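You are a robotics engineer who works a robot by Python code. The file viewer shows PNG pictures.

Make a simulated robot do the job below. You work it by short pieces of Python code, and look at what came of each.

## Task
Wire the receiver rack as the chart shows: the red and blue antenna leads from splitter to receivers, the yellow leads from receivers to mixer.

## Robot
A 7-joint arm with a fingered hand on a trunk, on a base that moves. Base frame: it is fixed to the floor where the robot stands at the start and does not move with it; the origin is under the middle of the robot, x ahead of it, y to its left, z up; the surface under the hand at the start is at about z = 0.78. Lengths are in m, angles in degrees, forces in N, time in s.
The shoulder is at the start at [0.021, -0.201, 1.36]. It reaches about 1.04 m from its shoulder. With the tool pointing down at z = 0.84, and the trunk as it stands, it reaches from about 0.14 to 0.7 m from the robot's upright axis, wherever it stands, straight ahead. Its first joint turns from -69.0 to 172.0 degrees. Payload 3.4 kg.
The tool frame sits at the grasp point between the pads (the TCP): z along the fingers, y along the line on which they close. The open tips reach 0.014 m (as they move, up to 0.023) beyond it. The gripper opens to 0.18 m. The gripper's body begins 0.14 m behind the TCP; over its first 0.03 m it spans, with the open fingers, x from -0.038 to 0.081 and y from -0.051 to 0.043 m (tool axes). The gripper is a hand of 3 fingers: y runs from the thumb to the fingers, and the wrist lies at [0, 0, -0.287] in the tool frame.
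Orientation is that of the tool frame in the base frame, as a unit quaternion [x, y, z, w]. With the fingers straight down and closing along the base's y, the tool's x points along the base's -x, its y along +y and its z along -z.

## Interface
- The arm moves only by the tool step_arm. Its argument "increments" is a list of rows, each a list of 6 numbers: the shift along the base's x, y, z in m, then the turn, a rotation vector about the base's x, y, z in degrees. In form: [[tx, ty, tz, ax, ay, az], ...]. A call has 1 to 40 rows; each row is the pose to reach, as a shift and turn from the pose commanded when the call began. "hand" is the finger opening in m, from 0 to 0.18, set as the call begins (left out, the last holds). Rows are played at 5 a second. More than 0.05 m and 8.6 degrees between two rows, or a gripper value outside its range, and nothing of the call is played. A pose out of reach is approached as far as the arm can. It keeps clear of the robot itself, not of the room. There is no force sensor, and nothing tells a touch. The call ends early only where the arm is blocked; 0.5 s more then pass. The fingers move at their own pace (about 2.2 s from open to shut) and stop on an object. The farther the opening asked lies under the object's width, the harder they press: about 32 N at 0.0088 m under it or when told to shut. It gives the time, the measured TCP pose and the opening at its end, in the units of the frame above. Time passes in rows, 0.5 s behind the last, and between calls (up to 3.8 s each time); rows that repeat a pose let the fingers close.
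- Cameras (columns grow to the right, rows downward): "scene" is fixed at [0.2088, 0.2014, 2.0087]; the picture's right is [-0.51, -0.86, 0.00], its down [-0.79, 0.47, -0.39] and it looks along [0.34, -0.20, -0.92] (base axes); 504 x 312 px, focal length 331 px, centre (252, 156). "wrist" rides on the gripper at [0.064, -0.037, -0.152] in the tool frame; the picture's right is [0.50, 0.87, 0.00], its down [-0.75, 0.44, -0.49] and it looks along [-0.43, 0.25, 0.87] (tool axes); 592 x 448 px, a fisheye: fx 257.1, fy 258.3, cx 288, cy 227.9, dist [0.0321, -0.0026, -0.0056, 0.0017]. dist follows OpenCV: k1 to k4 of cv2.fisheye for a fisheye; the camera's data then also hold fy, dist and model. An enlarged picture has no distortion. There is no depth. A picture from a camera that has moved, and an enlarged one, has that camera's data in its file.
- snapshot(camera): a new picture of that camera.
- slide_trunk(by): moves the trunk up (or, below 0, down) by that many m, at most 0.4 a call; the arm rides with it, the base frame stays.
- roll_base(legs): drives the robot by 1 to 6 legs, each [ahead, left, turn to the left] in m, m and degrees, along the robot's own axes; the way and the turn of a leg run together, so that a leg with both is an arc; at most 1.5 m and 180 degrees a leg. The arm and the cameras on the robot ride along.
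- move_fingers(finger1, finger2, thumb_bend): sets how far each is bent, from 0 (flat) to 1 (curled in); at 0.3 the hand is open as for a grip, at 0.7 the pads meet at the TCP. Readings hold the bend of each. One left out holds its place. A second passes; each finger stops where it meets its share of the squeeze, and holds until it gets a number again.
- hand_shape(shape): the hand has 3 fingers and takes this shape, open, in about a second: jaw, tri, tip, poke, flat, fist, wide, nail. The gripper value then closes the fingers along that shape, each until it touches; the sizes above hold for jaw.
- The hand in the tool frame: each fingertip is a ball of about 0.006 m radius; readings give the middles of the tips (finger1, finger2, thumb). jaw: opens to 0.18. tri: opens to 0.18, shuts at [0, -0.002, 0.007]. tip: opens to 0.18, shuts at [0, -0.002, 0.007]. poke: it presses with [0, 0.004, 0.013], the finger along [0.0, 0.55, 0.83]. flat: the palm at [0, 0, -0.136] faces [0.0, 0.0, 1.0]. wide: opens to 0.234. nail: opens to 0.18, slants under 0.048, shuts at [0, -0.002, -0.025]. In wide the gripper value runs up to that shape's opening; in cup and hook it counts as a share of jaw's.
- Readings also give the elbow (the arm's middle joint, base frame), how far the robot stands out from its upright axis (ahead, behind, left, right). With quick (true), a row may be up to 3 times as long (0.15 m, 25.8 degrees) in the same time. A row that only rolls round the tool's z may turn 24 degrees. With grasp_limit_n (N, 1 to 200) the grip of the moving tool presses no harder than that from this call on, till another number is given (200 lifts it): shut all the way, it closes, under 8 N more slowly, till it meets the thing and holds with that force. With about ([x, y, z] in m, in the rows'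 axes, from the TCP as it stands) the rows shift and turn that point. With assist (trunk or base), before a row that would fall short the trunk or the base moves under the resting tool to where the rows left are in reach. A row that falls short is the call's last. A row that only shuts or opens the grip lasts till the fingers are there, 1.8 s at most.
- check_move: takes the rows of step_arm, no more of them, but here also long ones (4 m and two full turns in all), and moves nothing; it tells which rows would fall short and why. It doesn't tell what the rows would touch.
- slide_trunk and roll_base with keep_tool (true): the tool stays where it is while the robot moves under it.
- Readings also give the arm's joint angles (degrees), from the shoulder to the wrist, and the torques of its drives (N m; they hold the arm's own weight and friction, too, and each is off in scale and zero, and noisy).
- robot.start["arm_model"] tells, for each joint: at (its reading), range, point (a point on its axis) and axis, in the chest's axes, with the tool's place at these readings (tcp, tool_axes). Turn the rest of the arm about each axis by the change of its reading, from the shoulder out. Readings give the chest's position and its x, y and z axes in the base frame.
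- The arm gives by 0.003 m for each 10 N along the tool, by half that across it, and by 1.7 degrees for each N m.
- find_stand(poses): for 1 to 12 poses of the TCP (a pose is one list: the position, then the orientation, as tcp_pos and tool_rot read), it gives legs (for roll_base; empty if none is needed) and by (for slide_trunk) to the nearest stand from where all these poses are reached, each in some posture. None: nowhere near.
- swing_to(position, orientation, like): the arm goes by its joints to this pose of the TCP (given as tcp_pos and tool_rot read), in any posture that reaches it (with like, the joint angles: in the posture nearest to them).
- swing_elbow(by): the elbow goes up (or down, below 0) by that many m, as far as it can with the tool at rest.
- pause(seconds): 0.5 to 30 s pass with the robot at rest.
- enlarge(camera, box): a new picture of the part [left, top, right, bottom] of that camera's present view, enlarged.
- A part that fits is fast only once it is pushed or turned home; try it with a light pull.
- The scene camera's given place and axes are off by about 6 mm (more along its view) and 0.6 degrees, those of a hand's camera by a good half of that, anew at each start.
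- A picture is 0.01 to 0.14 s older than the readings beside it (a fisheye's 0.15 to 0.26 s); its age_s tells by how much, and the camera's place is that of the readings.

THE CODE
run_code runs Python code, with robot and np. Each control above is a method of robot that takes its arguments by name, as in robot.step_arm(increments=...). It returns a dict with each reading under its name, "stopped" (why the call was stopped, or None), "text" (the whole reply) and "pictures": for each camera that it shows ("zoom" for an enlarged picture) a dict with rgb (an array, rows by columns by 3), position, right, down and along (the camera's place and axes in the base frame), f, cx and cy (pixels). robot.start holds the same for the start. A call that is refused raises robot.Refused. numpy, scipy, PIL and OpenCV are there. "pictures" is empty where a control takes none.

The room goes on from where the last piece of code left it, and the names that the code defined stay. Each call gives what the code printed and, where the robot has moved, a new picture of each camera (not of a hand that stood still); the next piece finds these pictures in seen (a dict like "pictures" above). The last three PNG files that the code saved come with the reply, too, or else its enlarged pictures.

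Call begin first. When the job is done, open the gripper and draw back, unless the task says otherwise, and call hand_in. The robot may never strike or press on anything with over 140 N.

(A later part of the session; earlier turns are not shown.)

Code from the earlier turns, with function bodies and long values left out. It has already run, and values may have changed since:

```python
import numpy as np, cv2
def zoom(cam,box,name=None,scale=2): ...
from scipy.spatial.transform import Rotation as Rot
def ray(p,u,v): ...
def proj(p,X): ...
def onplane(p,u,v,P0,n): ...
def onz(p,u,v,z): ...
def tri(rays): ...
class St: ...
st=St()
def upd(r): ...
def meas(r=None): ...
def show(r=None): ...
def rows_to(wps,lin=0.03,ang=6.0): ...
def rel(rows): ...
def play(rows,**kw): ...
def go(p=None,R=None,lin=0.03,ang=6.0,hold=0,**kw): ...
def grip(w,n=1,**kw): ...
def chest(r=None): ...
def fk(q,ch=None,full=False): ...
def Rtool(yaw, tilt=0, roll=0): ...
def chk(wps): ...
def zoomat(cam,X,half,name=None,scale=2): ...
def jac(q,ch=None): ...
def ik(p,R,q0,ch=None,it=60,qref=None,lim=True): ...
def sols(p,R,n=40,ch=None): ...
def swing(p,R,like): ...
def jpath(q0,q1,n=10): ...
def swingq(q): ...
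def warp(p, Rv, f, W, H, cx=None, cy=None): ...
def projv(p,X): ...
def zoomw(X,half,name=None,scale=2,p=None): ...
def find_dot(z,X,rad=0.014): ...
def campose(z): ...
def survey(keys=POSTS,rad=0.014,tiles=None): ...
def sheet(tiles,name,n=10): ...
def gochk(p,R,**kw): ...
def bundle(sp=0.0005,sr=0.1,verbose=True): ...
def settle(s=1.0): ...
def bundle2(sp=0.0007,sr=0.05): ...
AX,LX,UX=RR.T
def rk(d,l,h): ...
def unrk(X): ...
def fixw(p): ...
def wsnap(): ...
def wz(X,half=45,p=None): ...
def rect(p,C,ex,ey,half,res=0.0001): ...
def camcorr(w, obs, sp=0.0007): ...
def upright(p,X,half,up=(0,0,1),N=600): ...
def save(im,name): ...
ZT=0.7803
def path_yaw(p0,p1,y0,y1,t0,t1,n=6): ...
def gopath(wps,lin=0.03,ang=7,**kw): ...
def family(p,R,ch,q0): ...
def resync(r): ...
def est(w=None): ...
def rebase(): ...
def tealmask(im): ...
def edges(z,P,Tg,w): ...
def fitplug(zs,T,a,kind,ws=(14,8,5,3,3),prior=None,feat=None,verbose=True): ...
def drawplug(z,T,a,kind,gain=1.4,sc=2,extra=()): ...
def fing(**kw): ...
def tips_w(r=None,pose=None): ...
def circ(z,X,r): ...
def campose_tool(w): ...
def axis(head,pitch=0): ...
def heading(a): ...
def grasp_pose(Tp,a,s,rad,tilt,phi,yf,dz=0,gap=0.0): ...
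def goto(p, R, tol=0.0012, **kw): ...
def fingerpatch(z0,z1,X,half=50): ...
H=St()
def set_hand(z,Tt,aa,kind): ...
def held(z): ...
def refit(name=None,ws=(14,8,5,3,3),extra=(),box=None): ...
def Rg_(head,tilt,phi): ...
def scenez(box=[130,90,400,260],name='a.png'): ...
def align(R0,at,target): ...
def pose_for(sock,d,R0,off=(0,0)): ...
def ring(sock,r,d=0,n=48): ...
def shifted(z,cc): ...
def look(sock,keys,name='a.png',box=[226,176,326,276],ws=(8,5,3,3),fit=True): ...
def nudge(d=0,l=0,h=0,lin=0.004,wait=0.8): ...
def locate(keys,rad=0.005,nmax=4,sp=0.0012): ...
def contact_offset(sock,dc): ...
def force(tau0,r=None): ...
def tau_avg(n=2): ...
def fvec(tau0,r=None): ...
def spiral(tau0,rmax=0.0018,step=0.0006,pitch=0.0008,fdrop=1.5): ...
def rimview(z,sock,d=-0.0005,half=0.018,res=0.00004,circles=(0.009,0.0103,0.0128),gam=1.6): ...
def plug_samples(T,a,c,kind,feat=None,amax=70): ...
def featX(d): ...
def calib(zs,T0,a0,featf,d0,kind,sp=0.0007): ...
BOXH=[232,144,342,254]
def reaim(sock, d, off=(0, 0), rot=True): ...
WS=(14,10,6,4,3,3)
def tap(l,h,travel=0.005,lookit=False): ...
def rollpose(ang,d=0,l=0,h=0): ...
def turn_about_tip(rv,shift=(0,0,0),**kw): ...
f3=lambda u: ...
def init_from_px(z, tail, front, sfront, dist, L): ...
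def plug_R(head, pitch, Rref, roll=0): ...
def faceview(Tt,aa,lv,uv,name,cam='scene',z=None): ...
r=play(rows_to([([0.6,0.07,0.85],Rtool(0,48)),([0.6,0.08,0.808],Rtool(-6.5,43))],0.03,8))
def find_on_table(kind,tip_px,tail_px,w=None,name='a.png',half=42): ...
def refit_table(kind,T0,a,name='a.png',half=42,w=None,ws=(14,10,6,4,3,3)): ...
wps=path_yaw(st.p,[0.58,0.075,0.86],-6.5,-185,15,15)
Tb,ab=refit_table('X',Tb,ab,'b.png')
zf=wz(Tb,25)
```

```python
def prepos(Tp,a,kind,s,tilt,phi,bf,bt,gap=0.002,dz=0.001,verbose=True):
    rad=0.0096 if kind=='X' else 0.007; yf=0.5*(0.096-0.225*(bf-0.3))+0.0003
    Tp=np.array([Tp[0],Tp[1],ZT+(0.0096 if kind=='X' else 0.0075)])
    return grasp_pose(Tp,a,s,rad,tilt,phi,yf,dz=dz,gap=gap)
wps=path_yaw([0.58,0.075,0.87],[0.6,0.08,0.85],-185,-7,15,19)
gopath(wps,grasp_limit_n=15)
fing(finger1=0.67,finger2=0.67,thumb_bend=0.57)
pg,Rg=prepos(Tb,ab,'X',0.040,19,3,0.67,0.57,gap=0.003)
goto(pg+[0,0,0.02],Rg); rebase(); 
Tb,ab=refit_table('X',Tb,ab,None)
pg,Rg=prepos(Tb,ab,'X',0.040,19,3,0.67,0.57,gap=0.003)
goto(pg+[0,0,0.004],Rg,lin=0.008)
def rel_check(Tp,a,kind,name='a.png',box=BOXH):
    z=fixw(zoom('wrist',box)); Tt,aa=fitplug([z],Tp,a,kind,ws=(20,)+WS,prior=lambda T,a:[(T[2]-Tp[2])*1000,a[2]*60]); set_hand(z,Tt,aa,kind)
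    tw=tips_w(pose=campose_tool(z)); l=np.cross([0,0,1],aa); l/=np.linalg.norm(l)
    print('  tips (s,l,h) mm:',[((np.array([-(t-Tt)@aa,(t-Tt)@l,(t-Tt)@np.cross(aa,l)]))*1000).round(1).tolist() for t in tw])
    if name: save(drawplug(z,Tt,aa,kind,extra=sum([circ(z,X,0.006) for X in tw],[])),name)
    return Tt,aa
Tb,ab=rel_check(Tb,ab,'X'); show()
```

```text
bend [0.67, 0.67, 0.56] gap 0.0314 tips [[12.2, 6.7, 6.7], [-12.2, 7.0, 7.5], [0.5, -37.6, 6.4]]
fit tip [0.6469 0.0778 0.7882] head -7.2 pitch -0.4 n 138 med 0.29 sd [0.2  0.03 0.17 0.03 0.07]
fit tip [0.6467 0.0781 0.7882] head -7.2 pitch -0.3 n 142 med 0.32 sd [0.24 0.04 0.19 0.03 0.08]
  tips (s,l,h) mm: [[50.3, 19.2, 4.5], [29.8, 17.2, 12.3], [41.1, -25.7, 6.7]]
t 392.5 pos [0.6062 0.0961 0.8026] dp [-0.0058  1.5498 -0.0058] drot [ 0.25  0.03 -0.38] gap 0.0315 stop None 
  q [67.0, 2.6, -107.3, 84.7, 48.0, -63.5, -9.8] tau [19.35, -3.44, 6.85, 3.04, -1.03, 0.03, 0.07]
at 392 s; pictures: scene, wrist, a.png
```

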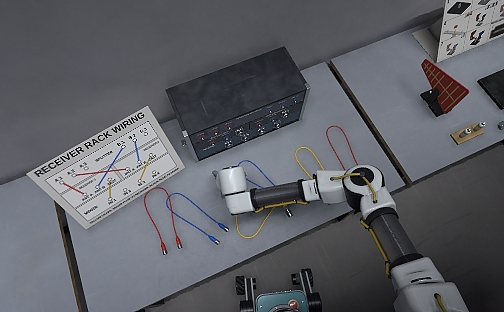

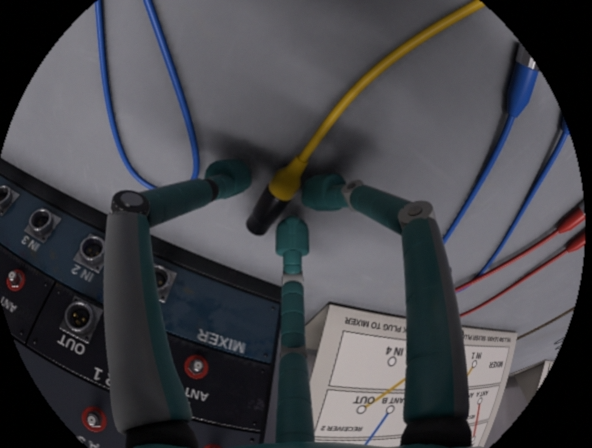

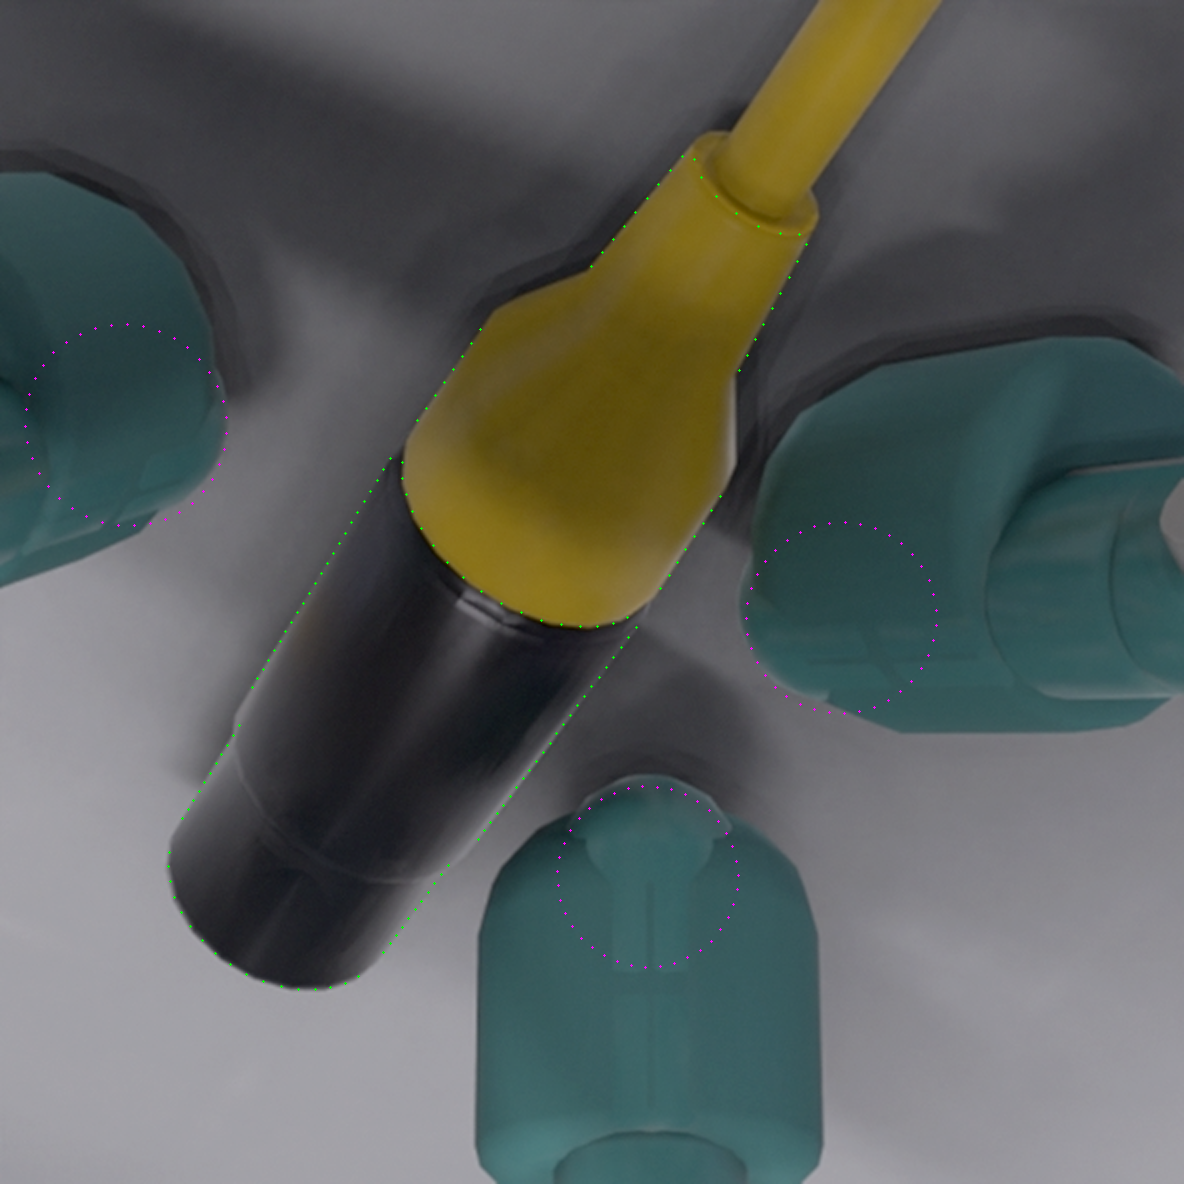

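```python
def adjust(dl=0,dh=0,dphi=0,ds=0,a=None,Tp=None,lin=0.004):
    a=np.array([a[0],a[1],0]); a/=np.linalg.norm(a); l=np.cross([0,0,1],a)
    dR=Rot.from_rotvec(a*np.radians(dphi)); C=st.p+st.R.apply([0,-0.009,0.0075])
    go(C+dR.apply(st.p-C)+l*dl/1000+np.array([0,0,dh/1000])-a*ds/1000,dR*st.R,lin=lin); settle(0.6)
adjust(dl=-2.0,dh=-5.8,dphi=3,a=ab)
Tb,ab=rel_check(Tb,ab,'X',None)
fing(thumb_bend=0.605)
Tb,ab=rel_check(Tb,ab,'X','b.png')
fing(thumb_bend=0.70); settle(0.5); print(st.r['fingertips'],st.r['finger_gap'])
Tb,ab=rel_check(Tb,ab,'X','a.png')
```

```text
fit tip [0.6457 0.0787 0.7883] head -7.2 pitch -0.3 n 123 med 0.29 sd [0.25 0.04 0.19 0.03 0.08]
  tips (s,l,h) mm: [[50.2, 16.8, -0.3], [29.8, 14.5, 7.5], [39.9, -27.4, -0.2]]
bend [0.67, 0.67, 0.62] gap 0.0188 tips [[11.0, 7.0, 7.7], [-10.9, 5.6, 7.0], [-0.4, -25.7, 8.3]]
fit tip [0.6469 0.0772 0.7889] head -7.3 pitch -0.5 n 112 med 0.32 sd [0.27 0.05 0.2  0.03 0.08]
  tips (s,l,h) mm: [[49.8, 16.6, -1.1], [29.4, 14.3, 6.8], [39.0, -16.3, -1.1]]
bend [0.67, 0.67, 0.65] gap 0.0165 tips [[12.5, 6.0, 7.3], [-10.9, 5.6, 7.0], [0.1, -23.0, 10.5]]
[[0.0125, 0.006, 0.0073], [-0.0113, 0.0077, 0.0077], [0.0001, -0.023, 0.0105]] 0.0163
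fit tip [0.647  0.0801 0.7892] head -4.3 pitch -1.0 n 104 med 0.19 sd [0.28 0.05 0.21 0.03 0.08]
  tips (s,l,h) mm: [[51.0, 15.0, 0.0], [28.5, 14.7, 8.0], [39.9, -14.6, -1.6]]
at 397 s; pictures: scene, wrist, b.png, a.png
```

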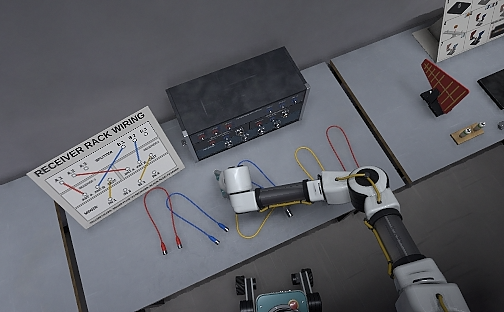

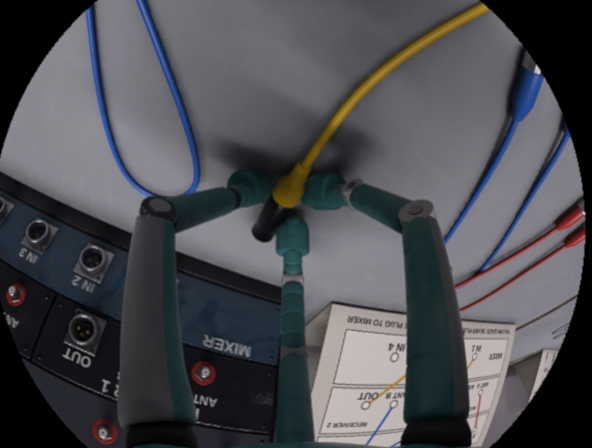

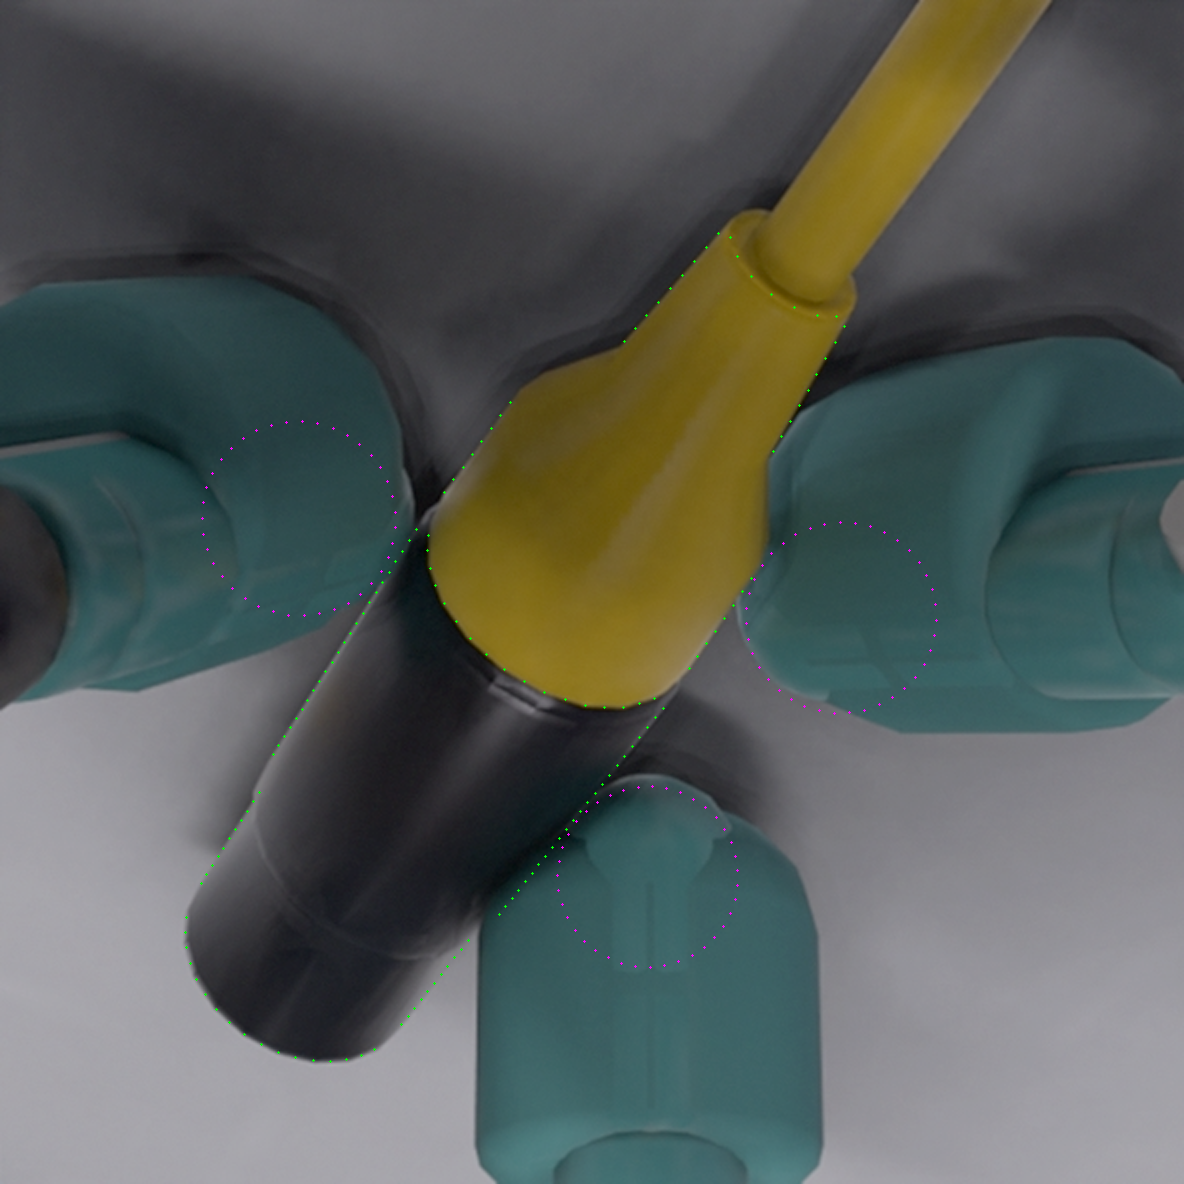

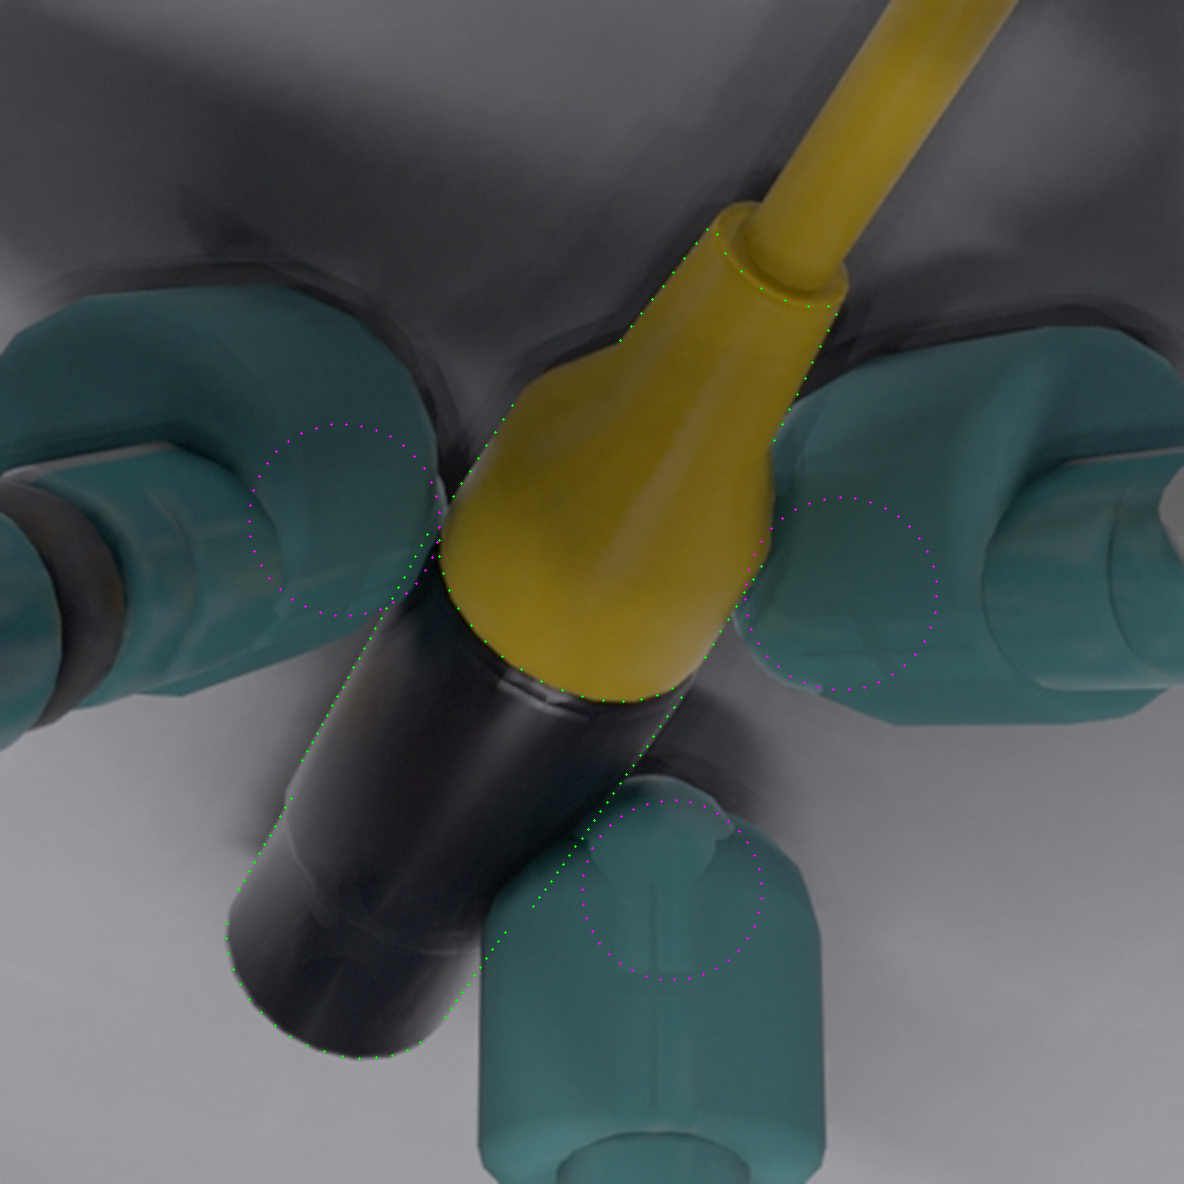

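```python
Rgr=st.R
go(st.p+[0,0,0.035],lin=0.008); settle(0.6); z,Tt,aa=refit(ws=WS,box=BOXH)
p1,R1=pose_for('IN1',-0.012,Rgr)
gopath([(p1-AX*0.015,R1),(p1,R1)],lin=0.015,ang=5); settle(0.8)
KEYS=['R1B','R1A','R2A','A3']
e=look('IN1',KEYS,None,box=BOXH,ws=WS); reaim('IN1',-0.004,(0,0.0003))
e=look('IN1',KEYS,None,box=BOXH,fit=False); tau0=tau_avg(1)
for i in range(4):
    nudge(0.0015,-e[1]*0.6,(0.0003-e[2])*0.6,lin=0.002,wait=0.5); f=force(tau0); print(i,'F %.1f'%f,fvec(tau0).round(1))
    e=look('IN1',KEYS,'a.png',box=BOXH,fit=False)
    if f>1.5: break
save(rimview(H.z,'IN1'),'b.png')
```

```text
fit tip [0.6469 0.0804 0.8228] head -4.1 pitch 2.0 n 107 med 0.19 sd [0.26 0.05 0.19 0.03 0.08]
  in tool: tip [-37.   -5.7  23. ] axis [-0.952  0.063  0.3  ] moved [-0.6  0.5 -1.1] turned 3.1
  cam corr (d,l,h) [1.36 0.14 0.24] {'R1B': 0.01, 'R1A': 0.04, 'R2A': 0.04}
  tip-sock (d,l,h) [-11.62  -2.7    2.46] yaw -2.1 pitch 0.7 | in-hand shift [-0.2  -1.44  0.89] turn 2.1
  cam corr (d,l,h) [1.52 0.41 1.51] {'R1B': 0.01, 'R1A': 0.01, 'R2A': 0.02}
  tip-sock (d,l,h) [-4.4   0.18  0.14] yaw -0.2 pitch 0.1 | in-hand shift [0. 0. 0.] turn 0.0
0 F -0.0 [-0.1  0.1  0.1]
  cam corr (d,l,h) [ 1.29 -0.03  1.5 ] {'R1B': 0.02, 'R1A': 0.1, 'R2A': 0.15}
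  tip-sock (d,l,h) [-3.06 -0.07 -0.01] yaw -0.2 pitch 0.2 | in-hand shift [0. 0. 0.] turn 0.0
1 F 0.3 [ 0.6  0.1 -0.7]
  cam corr (d,l,h) [ 2.07 -1.84  2.61] {'R1B': 0.02, 'R1A': 0.04, 'R2A': 0.0}
  tip-sock (d,l,h) [-1.75 -0.11 -0.03] yaw -0.1 pitch 0.1 | in-hand shift [0. 0. 0.] turn 0.0
2 F 1.3 [ 1.6  0.2 -0.6]
  cam corr (d,l,h) [1.16 1.18 0.97] {'R1B': 0.03, 'R1A': 0.03, 'R2A': 0.03}
  tip-sock (d,l,h) [-0.28  0.9   0.94] yaw -0.2 pitch 0.1 | in-hand shift [0. 0. 0.] turn 0.0
3 F 1.1 [ 1.5  0.3 -0.6]
  cam corr (d,l,h) [1.33 1.26 1.81] {'R1B': 0.03, 'R1A': 0.14, 'R2A': 0.19}
  tip-sock (d,l,h) [0.85 0.83 0.87] yaw -0.2 pitch 0.1 | in-hand shift [0. 0. 0.] turn 0.0
at 409 s; pictures: scene, wrist, a.png, b.png
```

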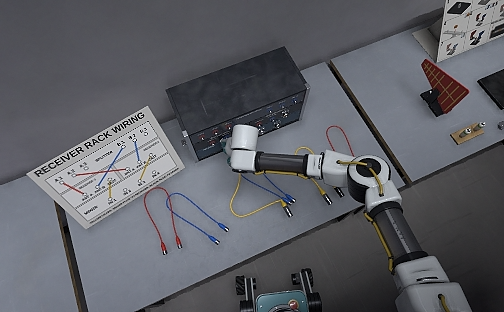

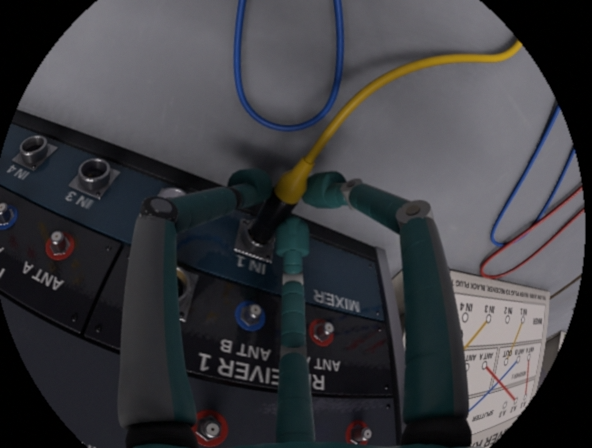

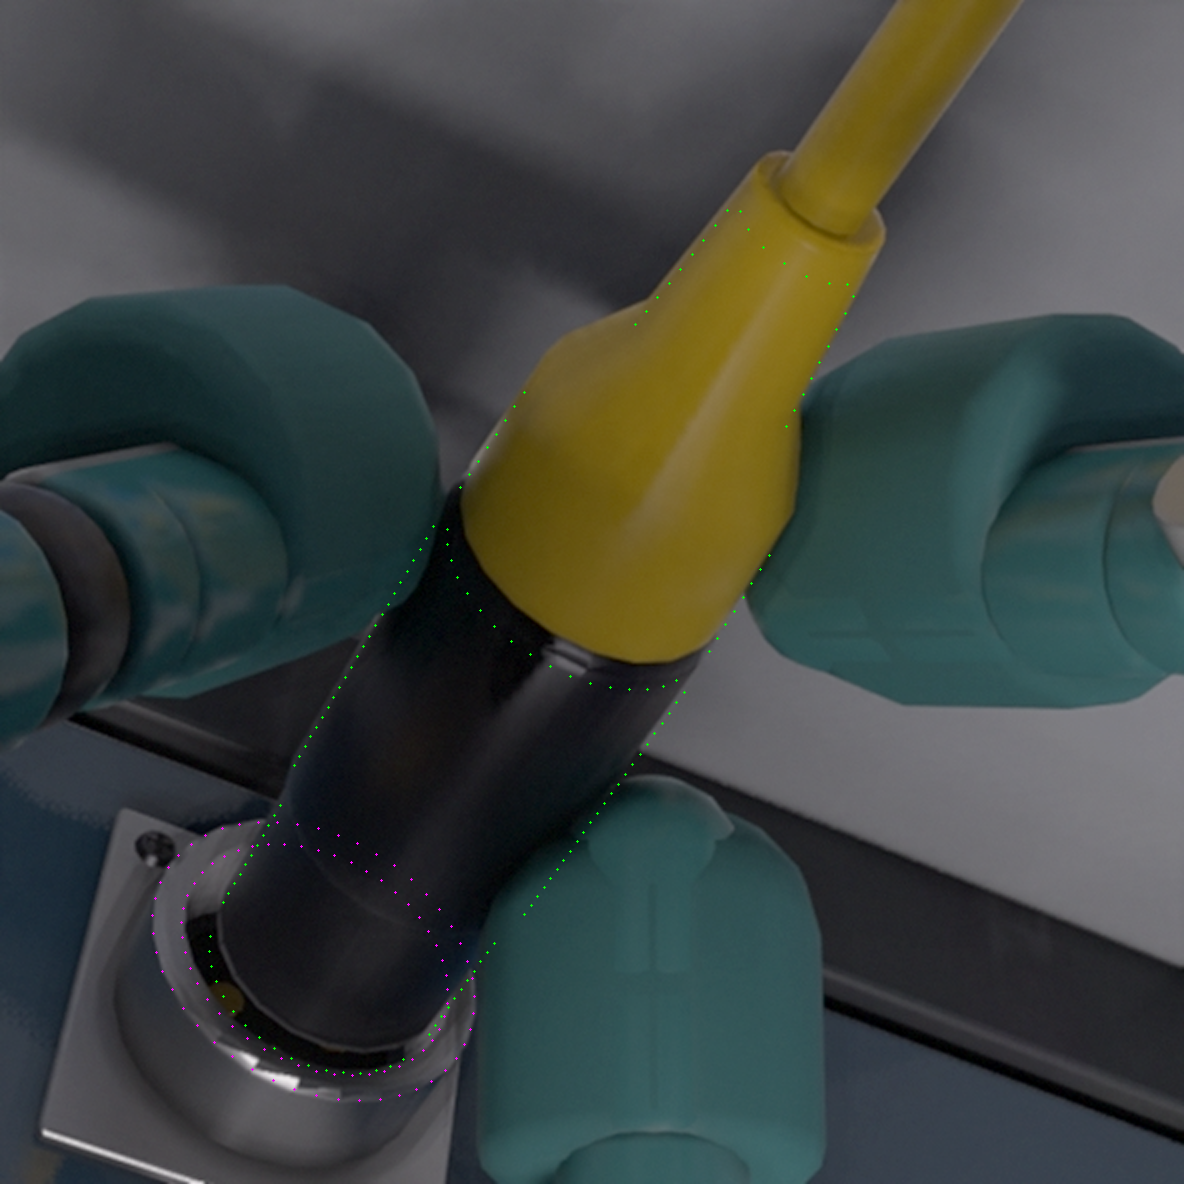

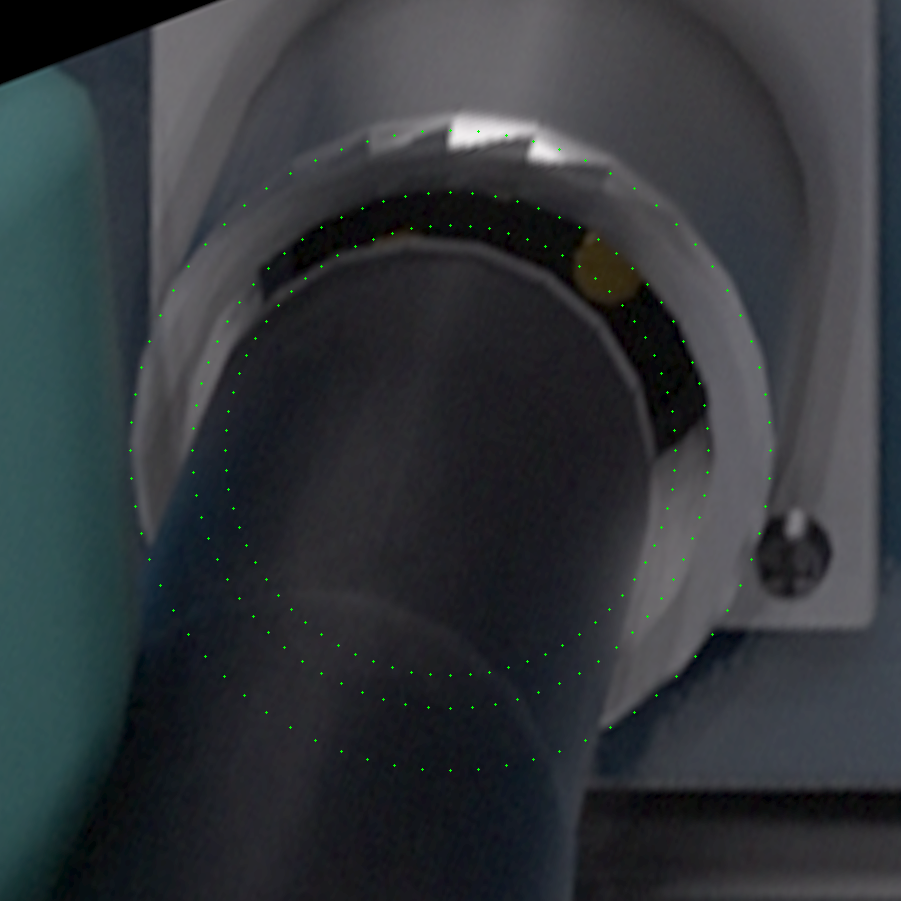

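```python
go(st.p-AX*0.008,grasp_limit_n=30,lin=0.004); settle(0.5); print(st.r['fingertips'],st.r['finger_gap'])
z,Tt,aa=refit(ws=(30,20)+WS,box=BOXH)
fing(thumb_bend=0.72); settle(0.5); print(st.r['fingertips'],st.r['finger_gap'])
e=look('IN1',KEYS,'a.png',box=BOXH,ws=(30,20)+WS); print(H.Tt*1000,H.at)
```

```text
[[0.0176, 0.0166, 0.0085], [-0.0122, 0.0057, 0.0068], [-0.0003, -0.0206, 0.0104]] 0.0267
fit tip [0.7173 0.0051 0.8273] head -14.2 pitch 14.1 n 41 med 0.5 sd [1.15 0.13 0.76 0.19 0.65]
  in tool: tip [-44.4  -8.5  21.1] axis [-0.997 -0.071  0.029] moved [-7.1 -1.5 -1. ] turned 15.9
bend [0.67, 0.67, 0.71] gap 0.0 tips [[11.3, 6.6, 7.1], [-12.2, 5.7, 6.8], [-0.7, -2.0, 5.9]]
[[0.0113, 0.0066, 0.0071], [-0.0122, 0.0057, 0.0068], [-0.0007, -0.002, 0.0059]] 0.0
  cam corr (d,l,h) [ 1.98 -0.03  0.97] {'R1B': 0.03, 'R1A': 0.1, 'R2A': 0.15}
  tip-sock (d,l,h) [-32.22  -8.03  26.  ] yaw 1.8 pitch -11.4 | in-hand shift [-31.87  -6.54  22.39] turn 27.0
[-20.5106 -13.697   -9.9901] [-0.8806  0.0425  0.4719]
at 412 s; pictures: scene, wrist, a.png
```

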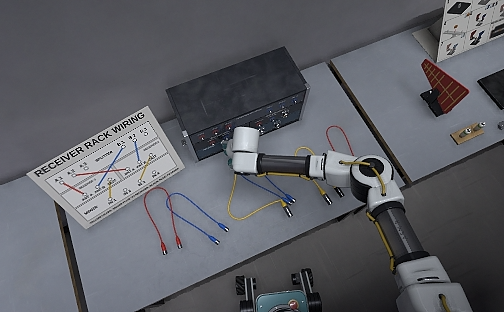

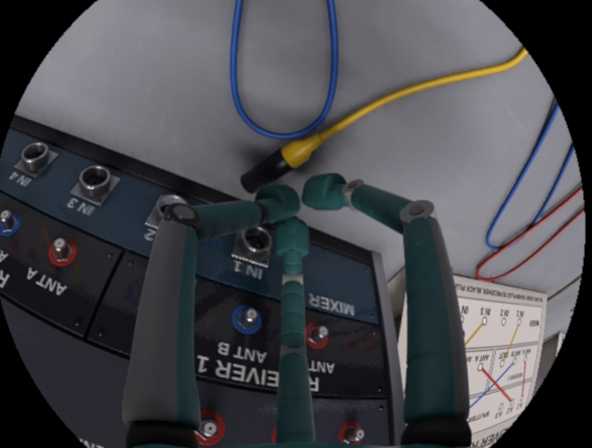

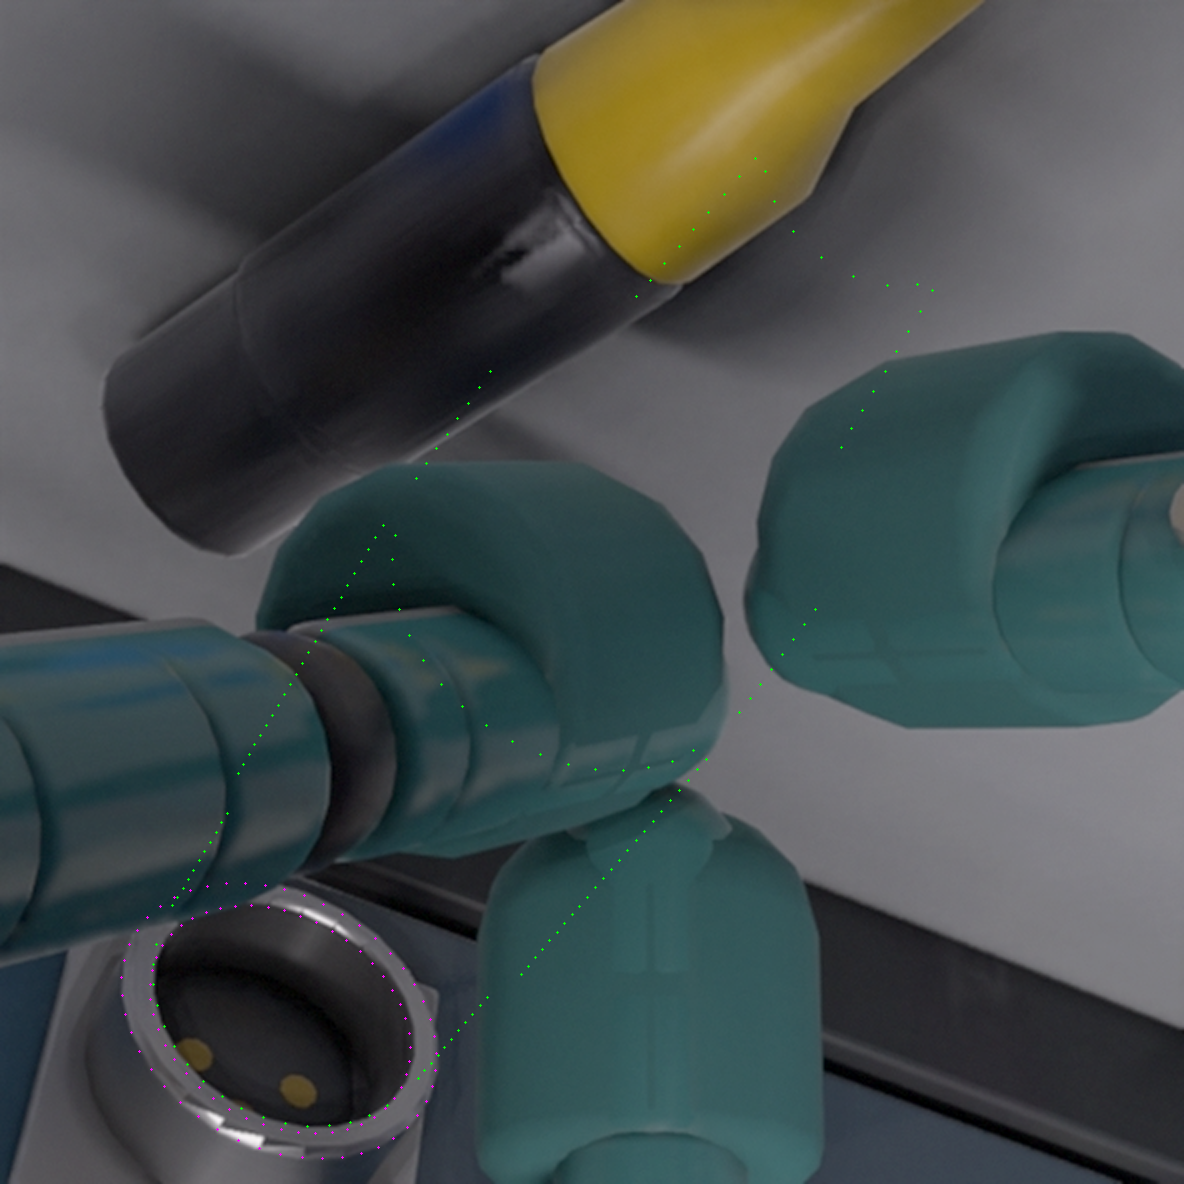

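```python
import glob,os
fs=sorted(glob.glob('*_zoom.png'),key=lambda s:int(s.split('_')[0])); print(fs[-8:], len(fs)); print([f for f in os.listdir('.') if 'zoom' not in f][-20:])
save(cv2.resize((255*(z['rgb']/255.)**(1/1.5)).astype(np.uint8),None,fx=2,fy=2),'a.png')
```

```text
[] 0
['now.json', '.link', '.new', 'a.png', '.mark', 'c.png', '.shown', 'printed.txt', 'pics', 'b.png']
at 412 s; pictures: a.png
```

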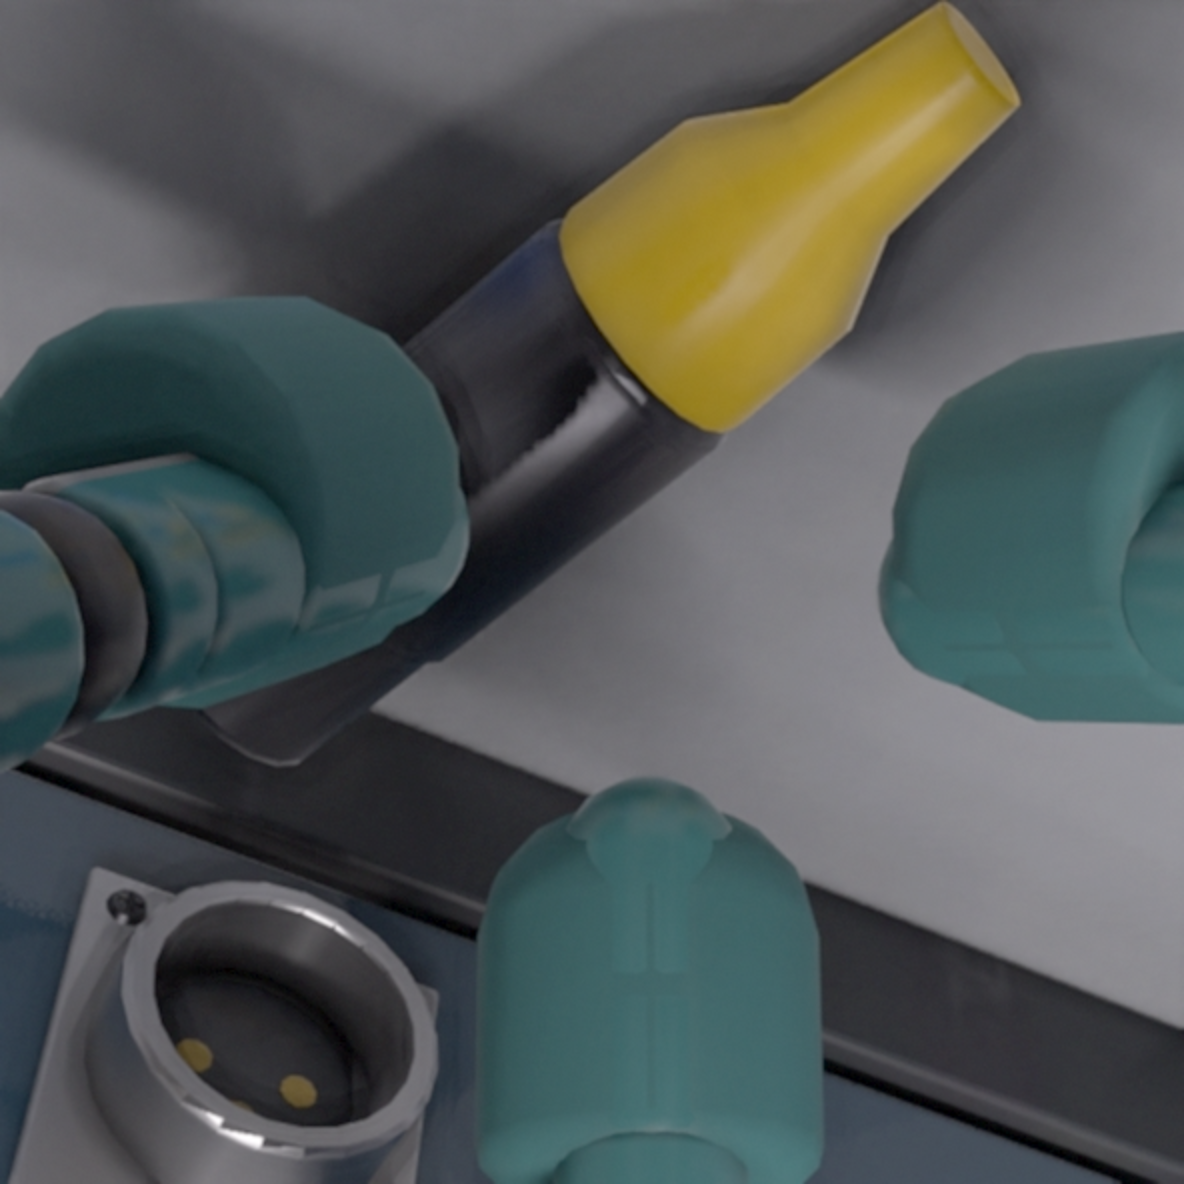

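```python
go(st.p-AX*0.02+[0,0,0.02],grasp_limit_n=200)
fing(finger1=0.67,finger2=0.67,thumb_bend=0.56)
go([0.655,0.0,0.845],Rg_(-30,20,6)); settle(); show()
```

```text
bend [0.67, 0.67, 0.56] gap 0.0309 tips [[11.3, 6.6, 7.1], [-12.2, 5.7, 6.8], [0.5, -37.2, 7.2]]
t 416.0 pos [0.6548 0.0007 0.8441] dp [-0.2  0.7 -0.9] drot [-0.04  0.11 -0.22] gap 0.0313 stop None 
  q [70.0, 6.6, -102.4, 81.2, 50.1, -67.1, 3.4] tau [21.72, -2.18, 6.99, 2.54, -1.05, 0.06, 0.05]
at 416 s; pictures: scene, wrist
```

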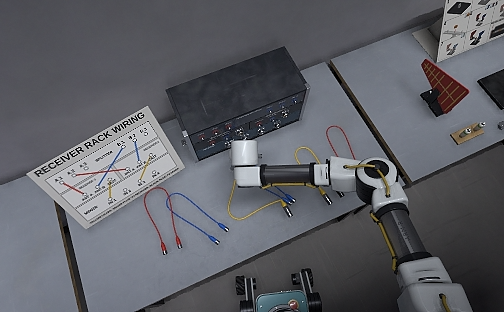

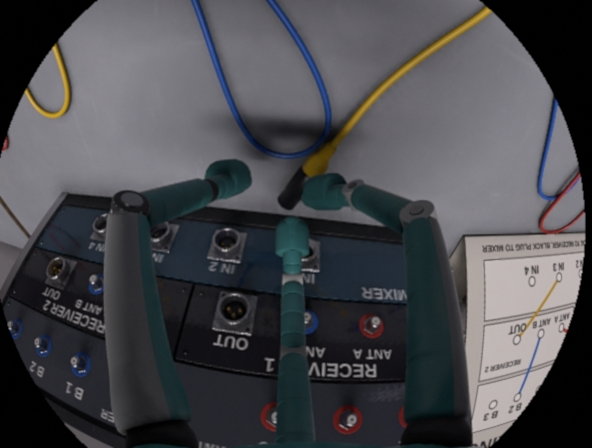

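```python
ZT=0.7792
Tb,ab=find_on_table('X',(286,203),(333,143),name=None)
pg,Rg=prepos(Tb,ab,'X',0.040,20,6,0.67,0.57,gap=0.002)
def topview(X,half=0.08,res=0.0002,h=0.004,pts=(),zh=75):
    z=wz(X,zh); C=np.array([X[0],X[1],ZT+h]); im=rect(z,C,np.array([0,-1.,0]),np.array([-1.,0,0]),half,res); im=(255*(im/255.0)**(1/1.4)).astype(np.uint8); n=im.shape[0]//2
    for P,r in pts: cv2.circle(im,(int(n-(P[1]-C[1])/res),int(n-(P[0]-C[0])/res)),int(r/res),(255,0,255),1)
    return im
tw=pg+Rg.apply(np.array(st.r['fingertips']))
save(topview(Tb-ab*0.04,pts=[(t,0.006) for t in tw]),'a.png')
```

```text
fit tip [ 0.6972 -0.0126  0.7875] head -32.1 pitch -0.4 n 103 med 0.28 sd [0.25 0.08 0.24 0.05 0.1 ]
at 416 s; pictures: a.png
```

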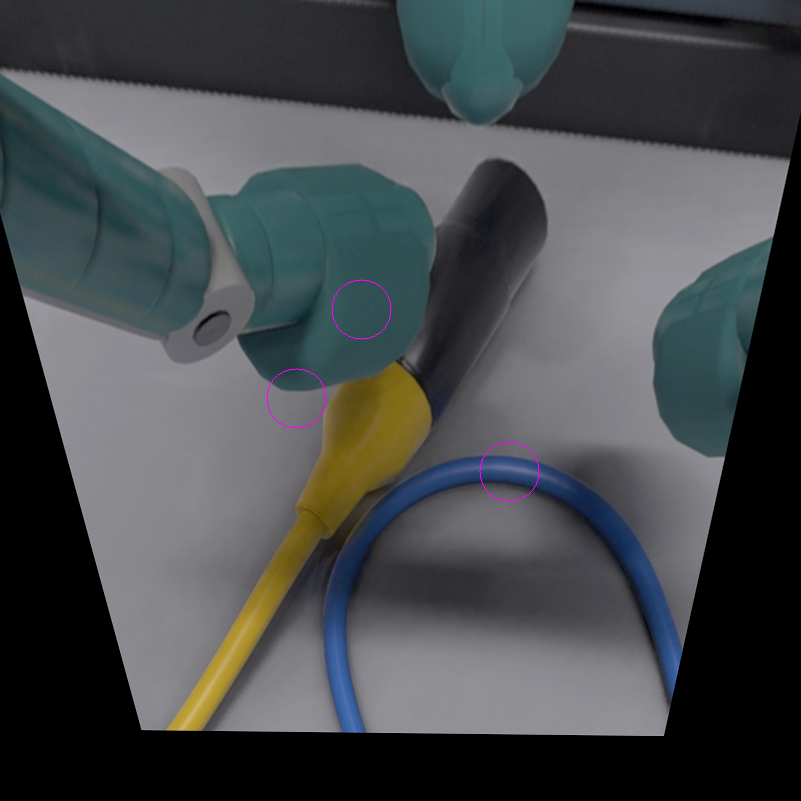

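```python
def tips_rel(z,Tt,aa):
    tw=tips_w(pose=campose_tool(z)); l=np.cross([0,0,1],aa); l/=np.linalg.norm(l); u=np.cross(aa,l)
    return np.array([[-(t-Tt)@aa,(t-Tt)@l,(t-Tt)@u] for t in tw])*1000
def nominal_tips(bf,bt,bf2=None):
    r=lambda b:0.096-0.225*(b-0.3)+0.0005
    bf2=bf if bf2 is None else bf2
    return np.array([[0.866*r(bf),0.5*r(bf),0.0073],[-0.866*r(bf2),0.5*r(bf2),0.0073],[0,-r(bt)-0.0005,0.0073]])
def approach(Tp,a,kind,s,tilt,phi,bf,bt,gap=1.0,h1=-0.7,name='a.png',hover=0.02):
    rad=9.6 if kind=='X' else 7.0; nt=nominal_tips(bf,bt)
    pg,Rg=prepos(Tp,a,kind,s/1000,tilt,phi,bf,bt,gap=0.003)
    goto(pg+[0,0,hover],Rg); rebase()
    Tp,a=refit_table(kind,Tp,a,None,ws=(20,)+WS); pg,Rg=prepos(Tp,a,kind,s/1000,tilt,phi,bf,bt,gap=0.003)
    goto(pg+[0,0,0.004],Rg,lin=0.008)
    for it in range(2):
        z=fixw(zoom('wrist',BOXH)); h=ZT+(0.0093 if kind=='X' else 0.0073)
        Tp,a=fitplug([z],Tp,a,kind,ws=(20,)+WS,prior=lambda T,a:[(T[2]-h)*1000,a[2]*100],verbose=False); set_hand(z,Tp,a,kind)
        a0=axis(heading(a)); p,R=campose_tool(z); l=np.cross([0,0,1],a0)
        rel_=np.array([[-(t-Tp)@a0,(t-Tp)@l,t[2]-Tp[2]] for t in p+R.apply(nt)])*1000
        print('  tips (s,l,h)',rel_.round(1).tolist(),'head %.1f'%heading(a),'z %.4f'%Tp[2])
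        dl=rad+6+gap-rel_[0,1]; dh=h1-rel_[0,2]; ds=s-rel_[2,0]
        if it==0 or abs(dl)>0.8 or abs(dh)>0.8: adjust(dl=dl,dh=dh,ds=ds,a=a)
    if name: save(drawplug(z,Tp,a,kind,extra=sum([circ(z,X,0.006) for X in p+R.apply(nt)],[])),name)
    return Tp,a
fing(thumb_bend=0.585)
Tb,ab=approach(Tb,ab,'X',30,20,6,0.67,0.585)
```

```text
bend [0.67, 0.67, 0.58] gap 0.0276 tips [[11.3, 6.6, 7.1], [-12.2, 5.7, 6.8], [-0.2, -33.3, 7.2]]
fit tip [ 0.6984 -0.0125  0.7877] head -32.1 pitch -0.3 n 143 med 0.39 sd [0.15 0.07 0.14 0.03 0.07]
  tips (s,l,h) [[41.2, 18.8, 5.8], [19.7, 17.9, 13.7], [30.6, -21.0, 5.6]] head -32.0 z 0.7878
  tips (s,l,h) [[40.0, 16.1, 0.2], [18.5, 15.2, 8.1], [29.3, -23.7, 0.1]] head -32.1 z 0.7884
at 423 s; pictures: scene, wrist, a.png
```

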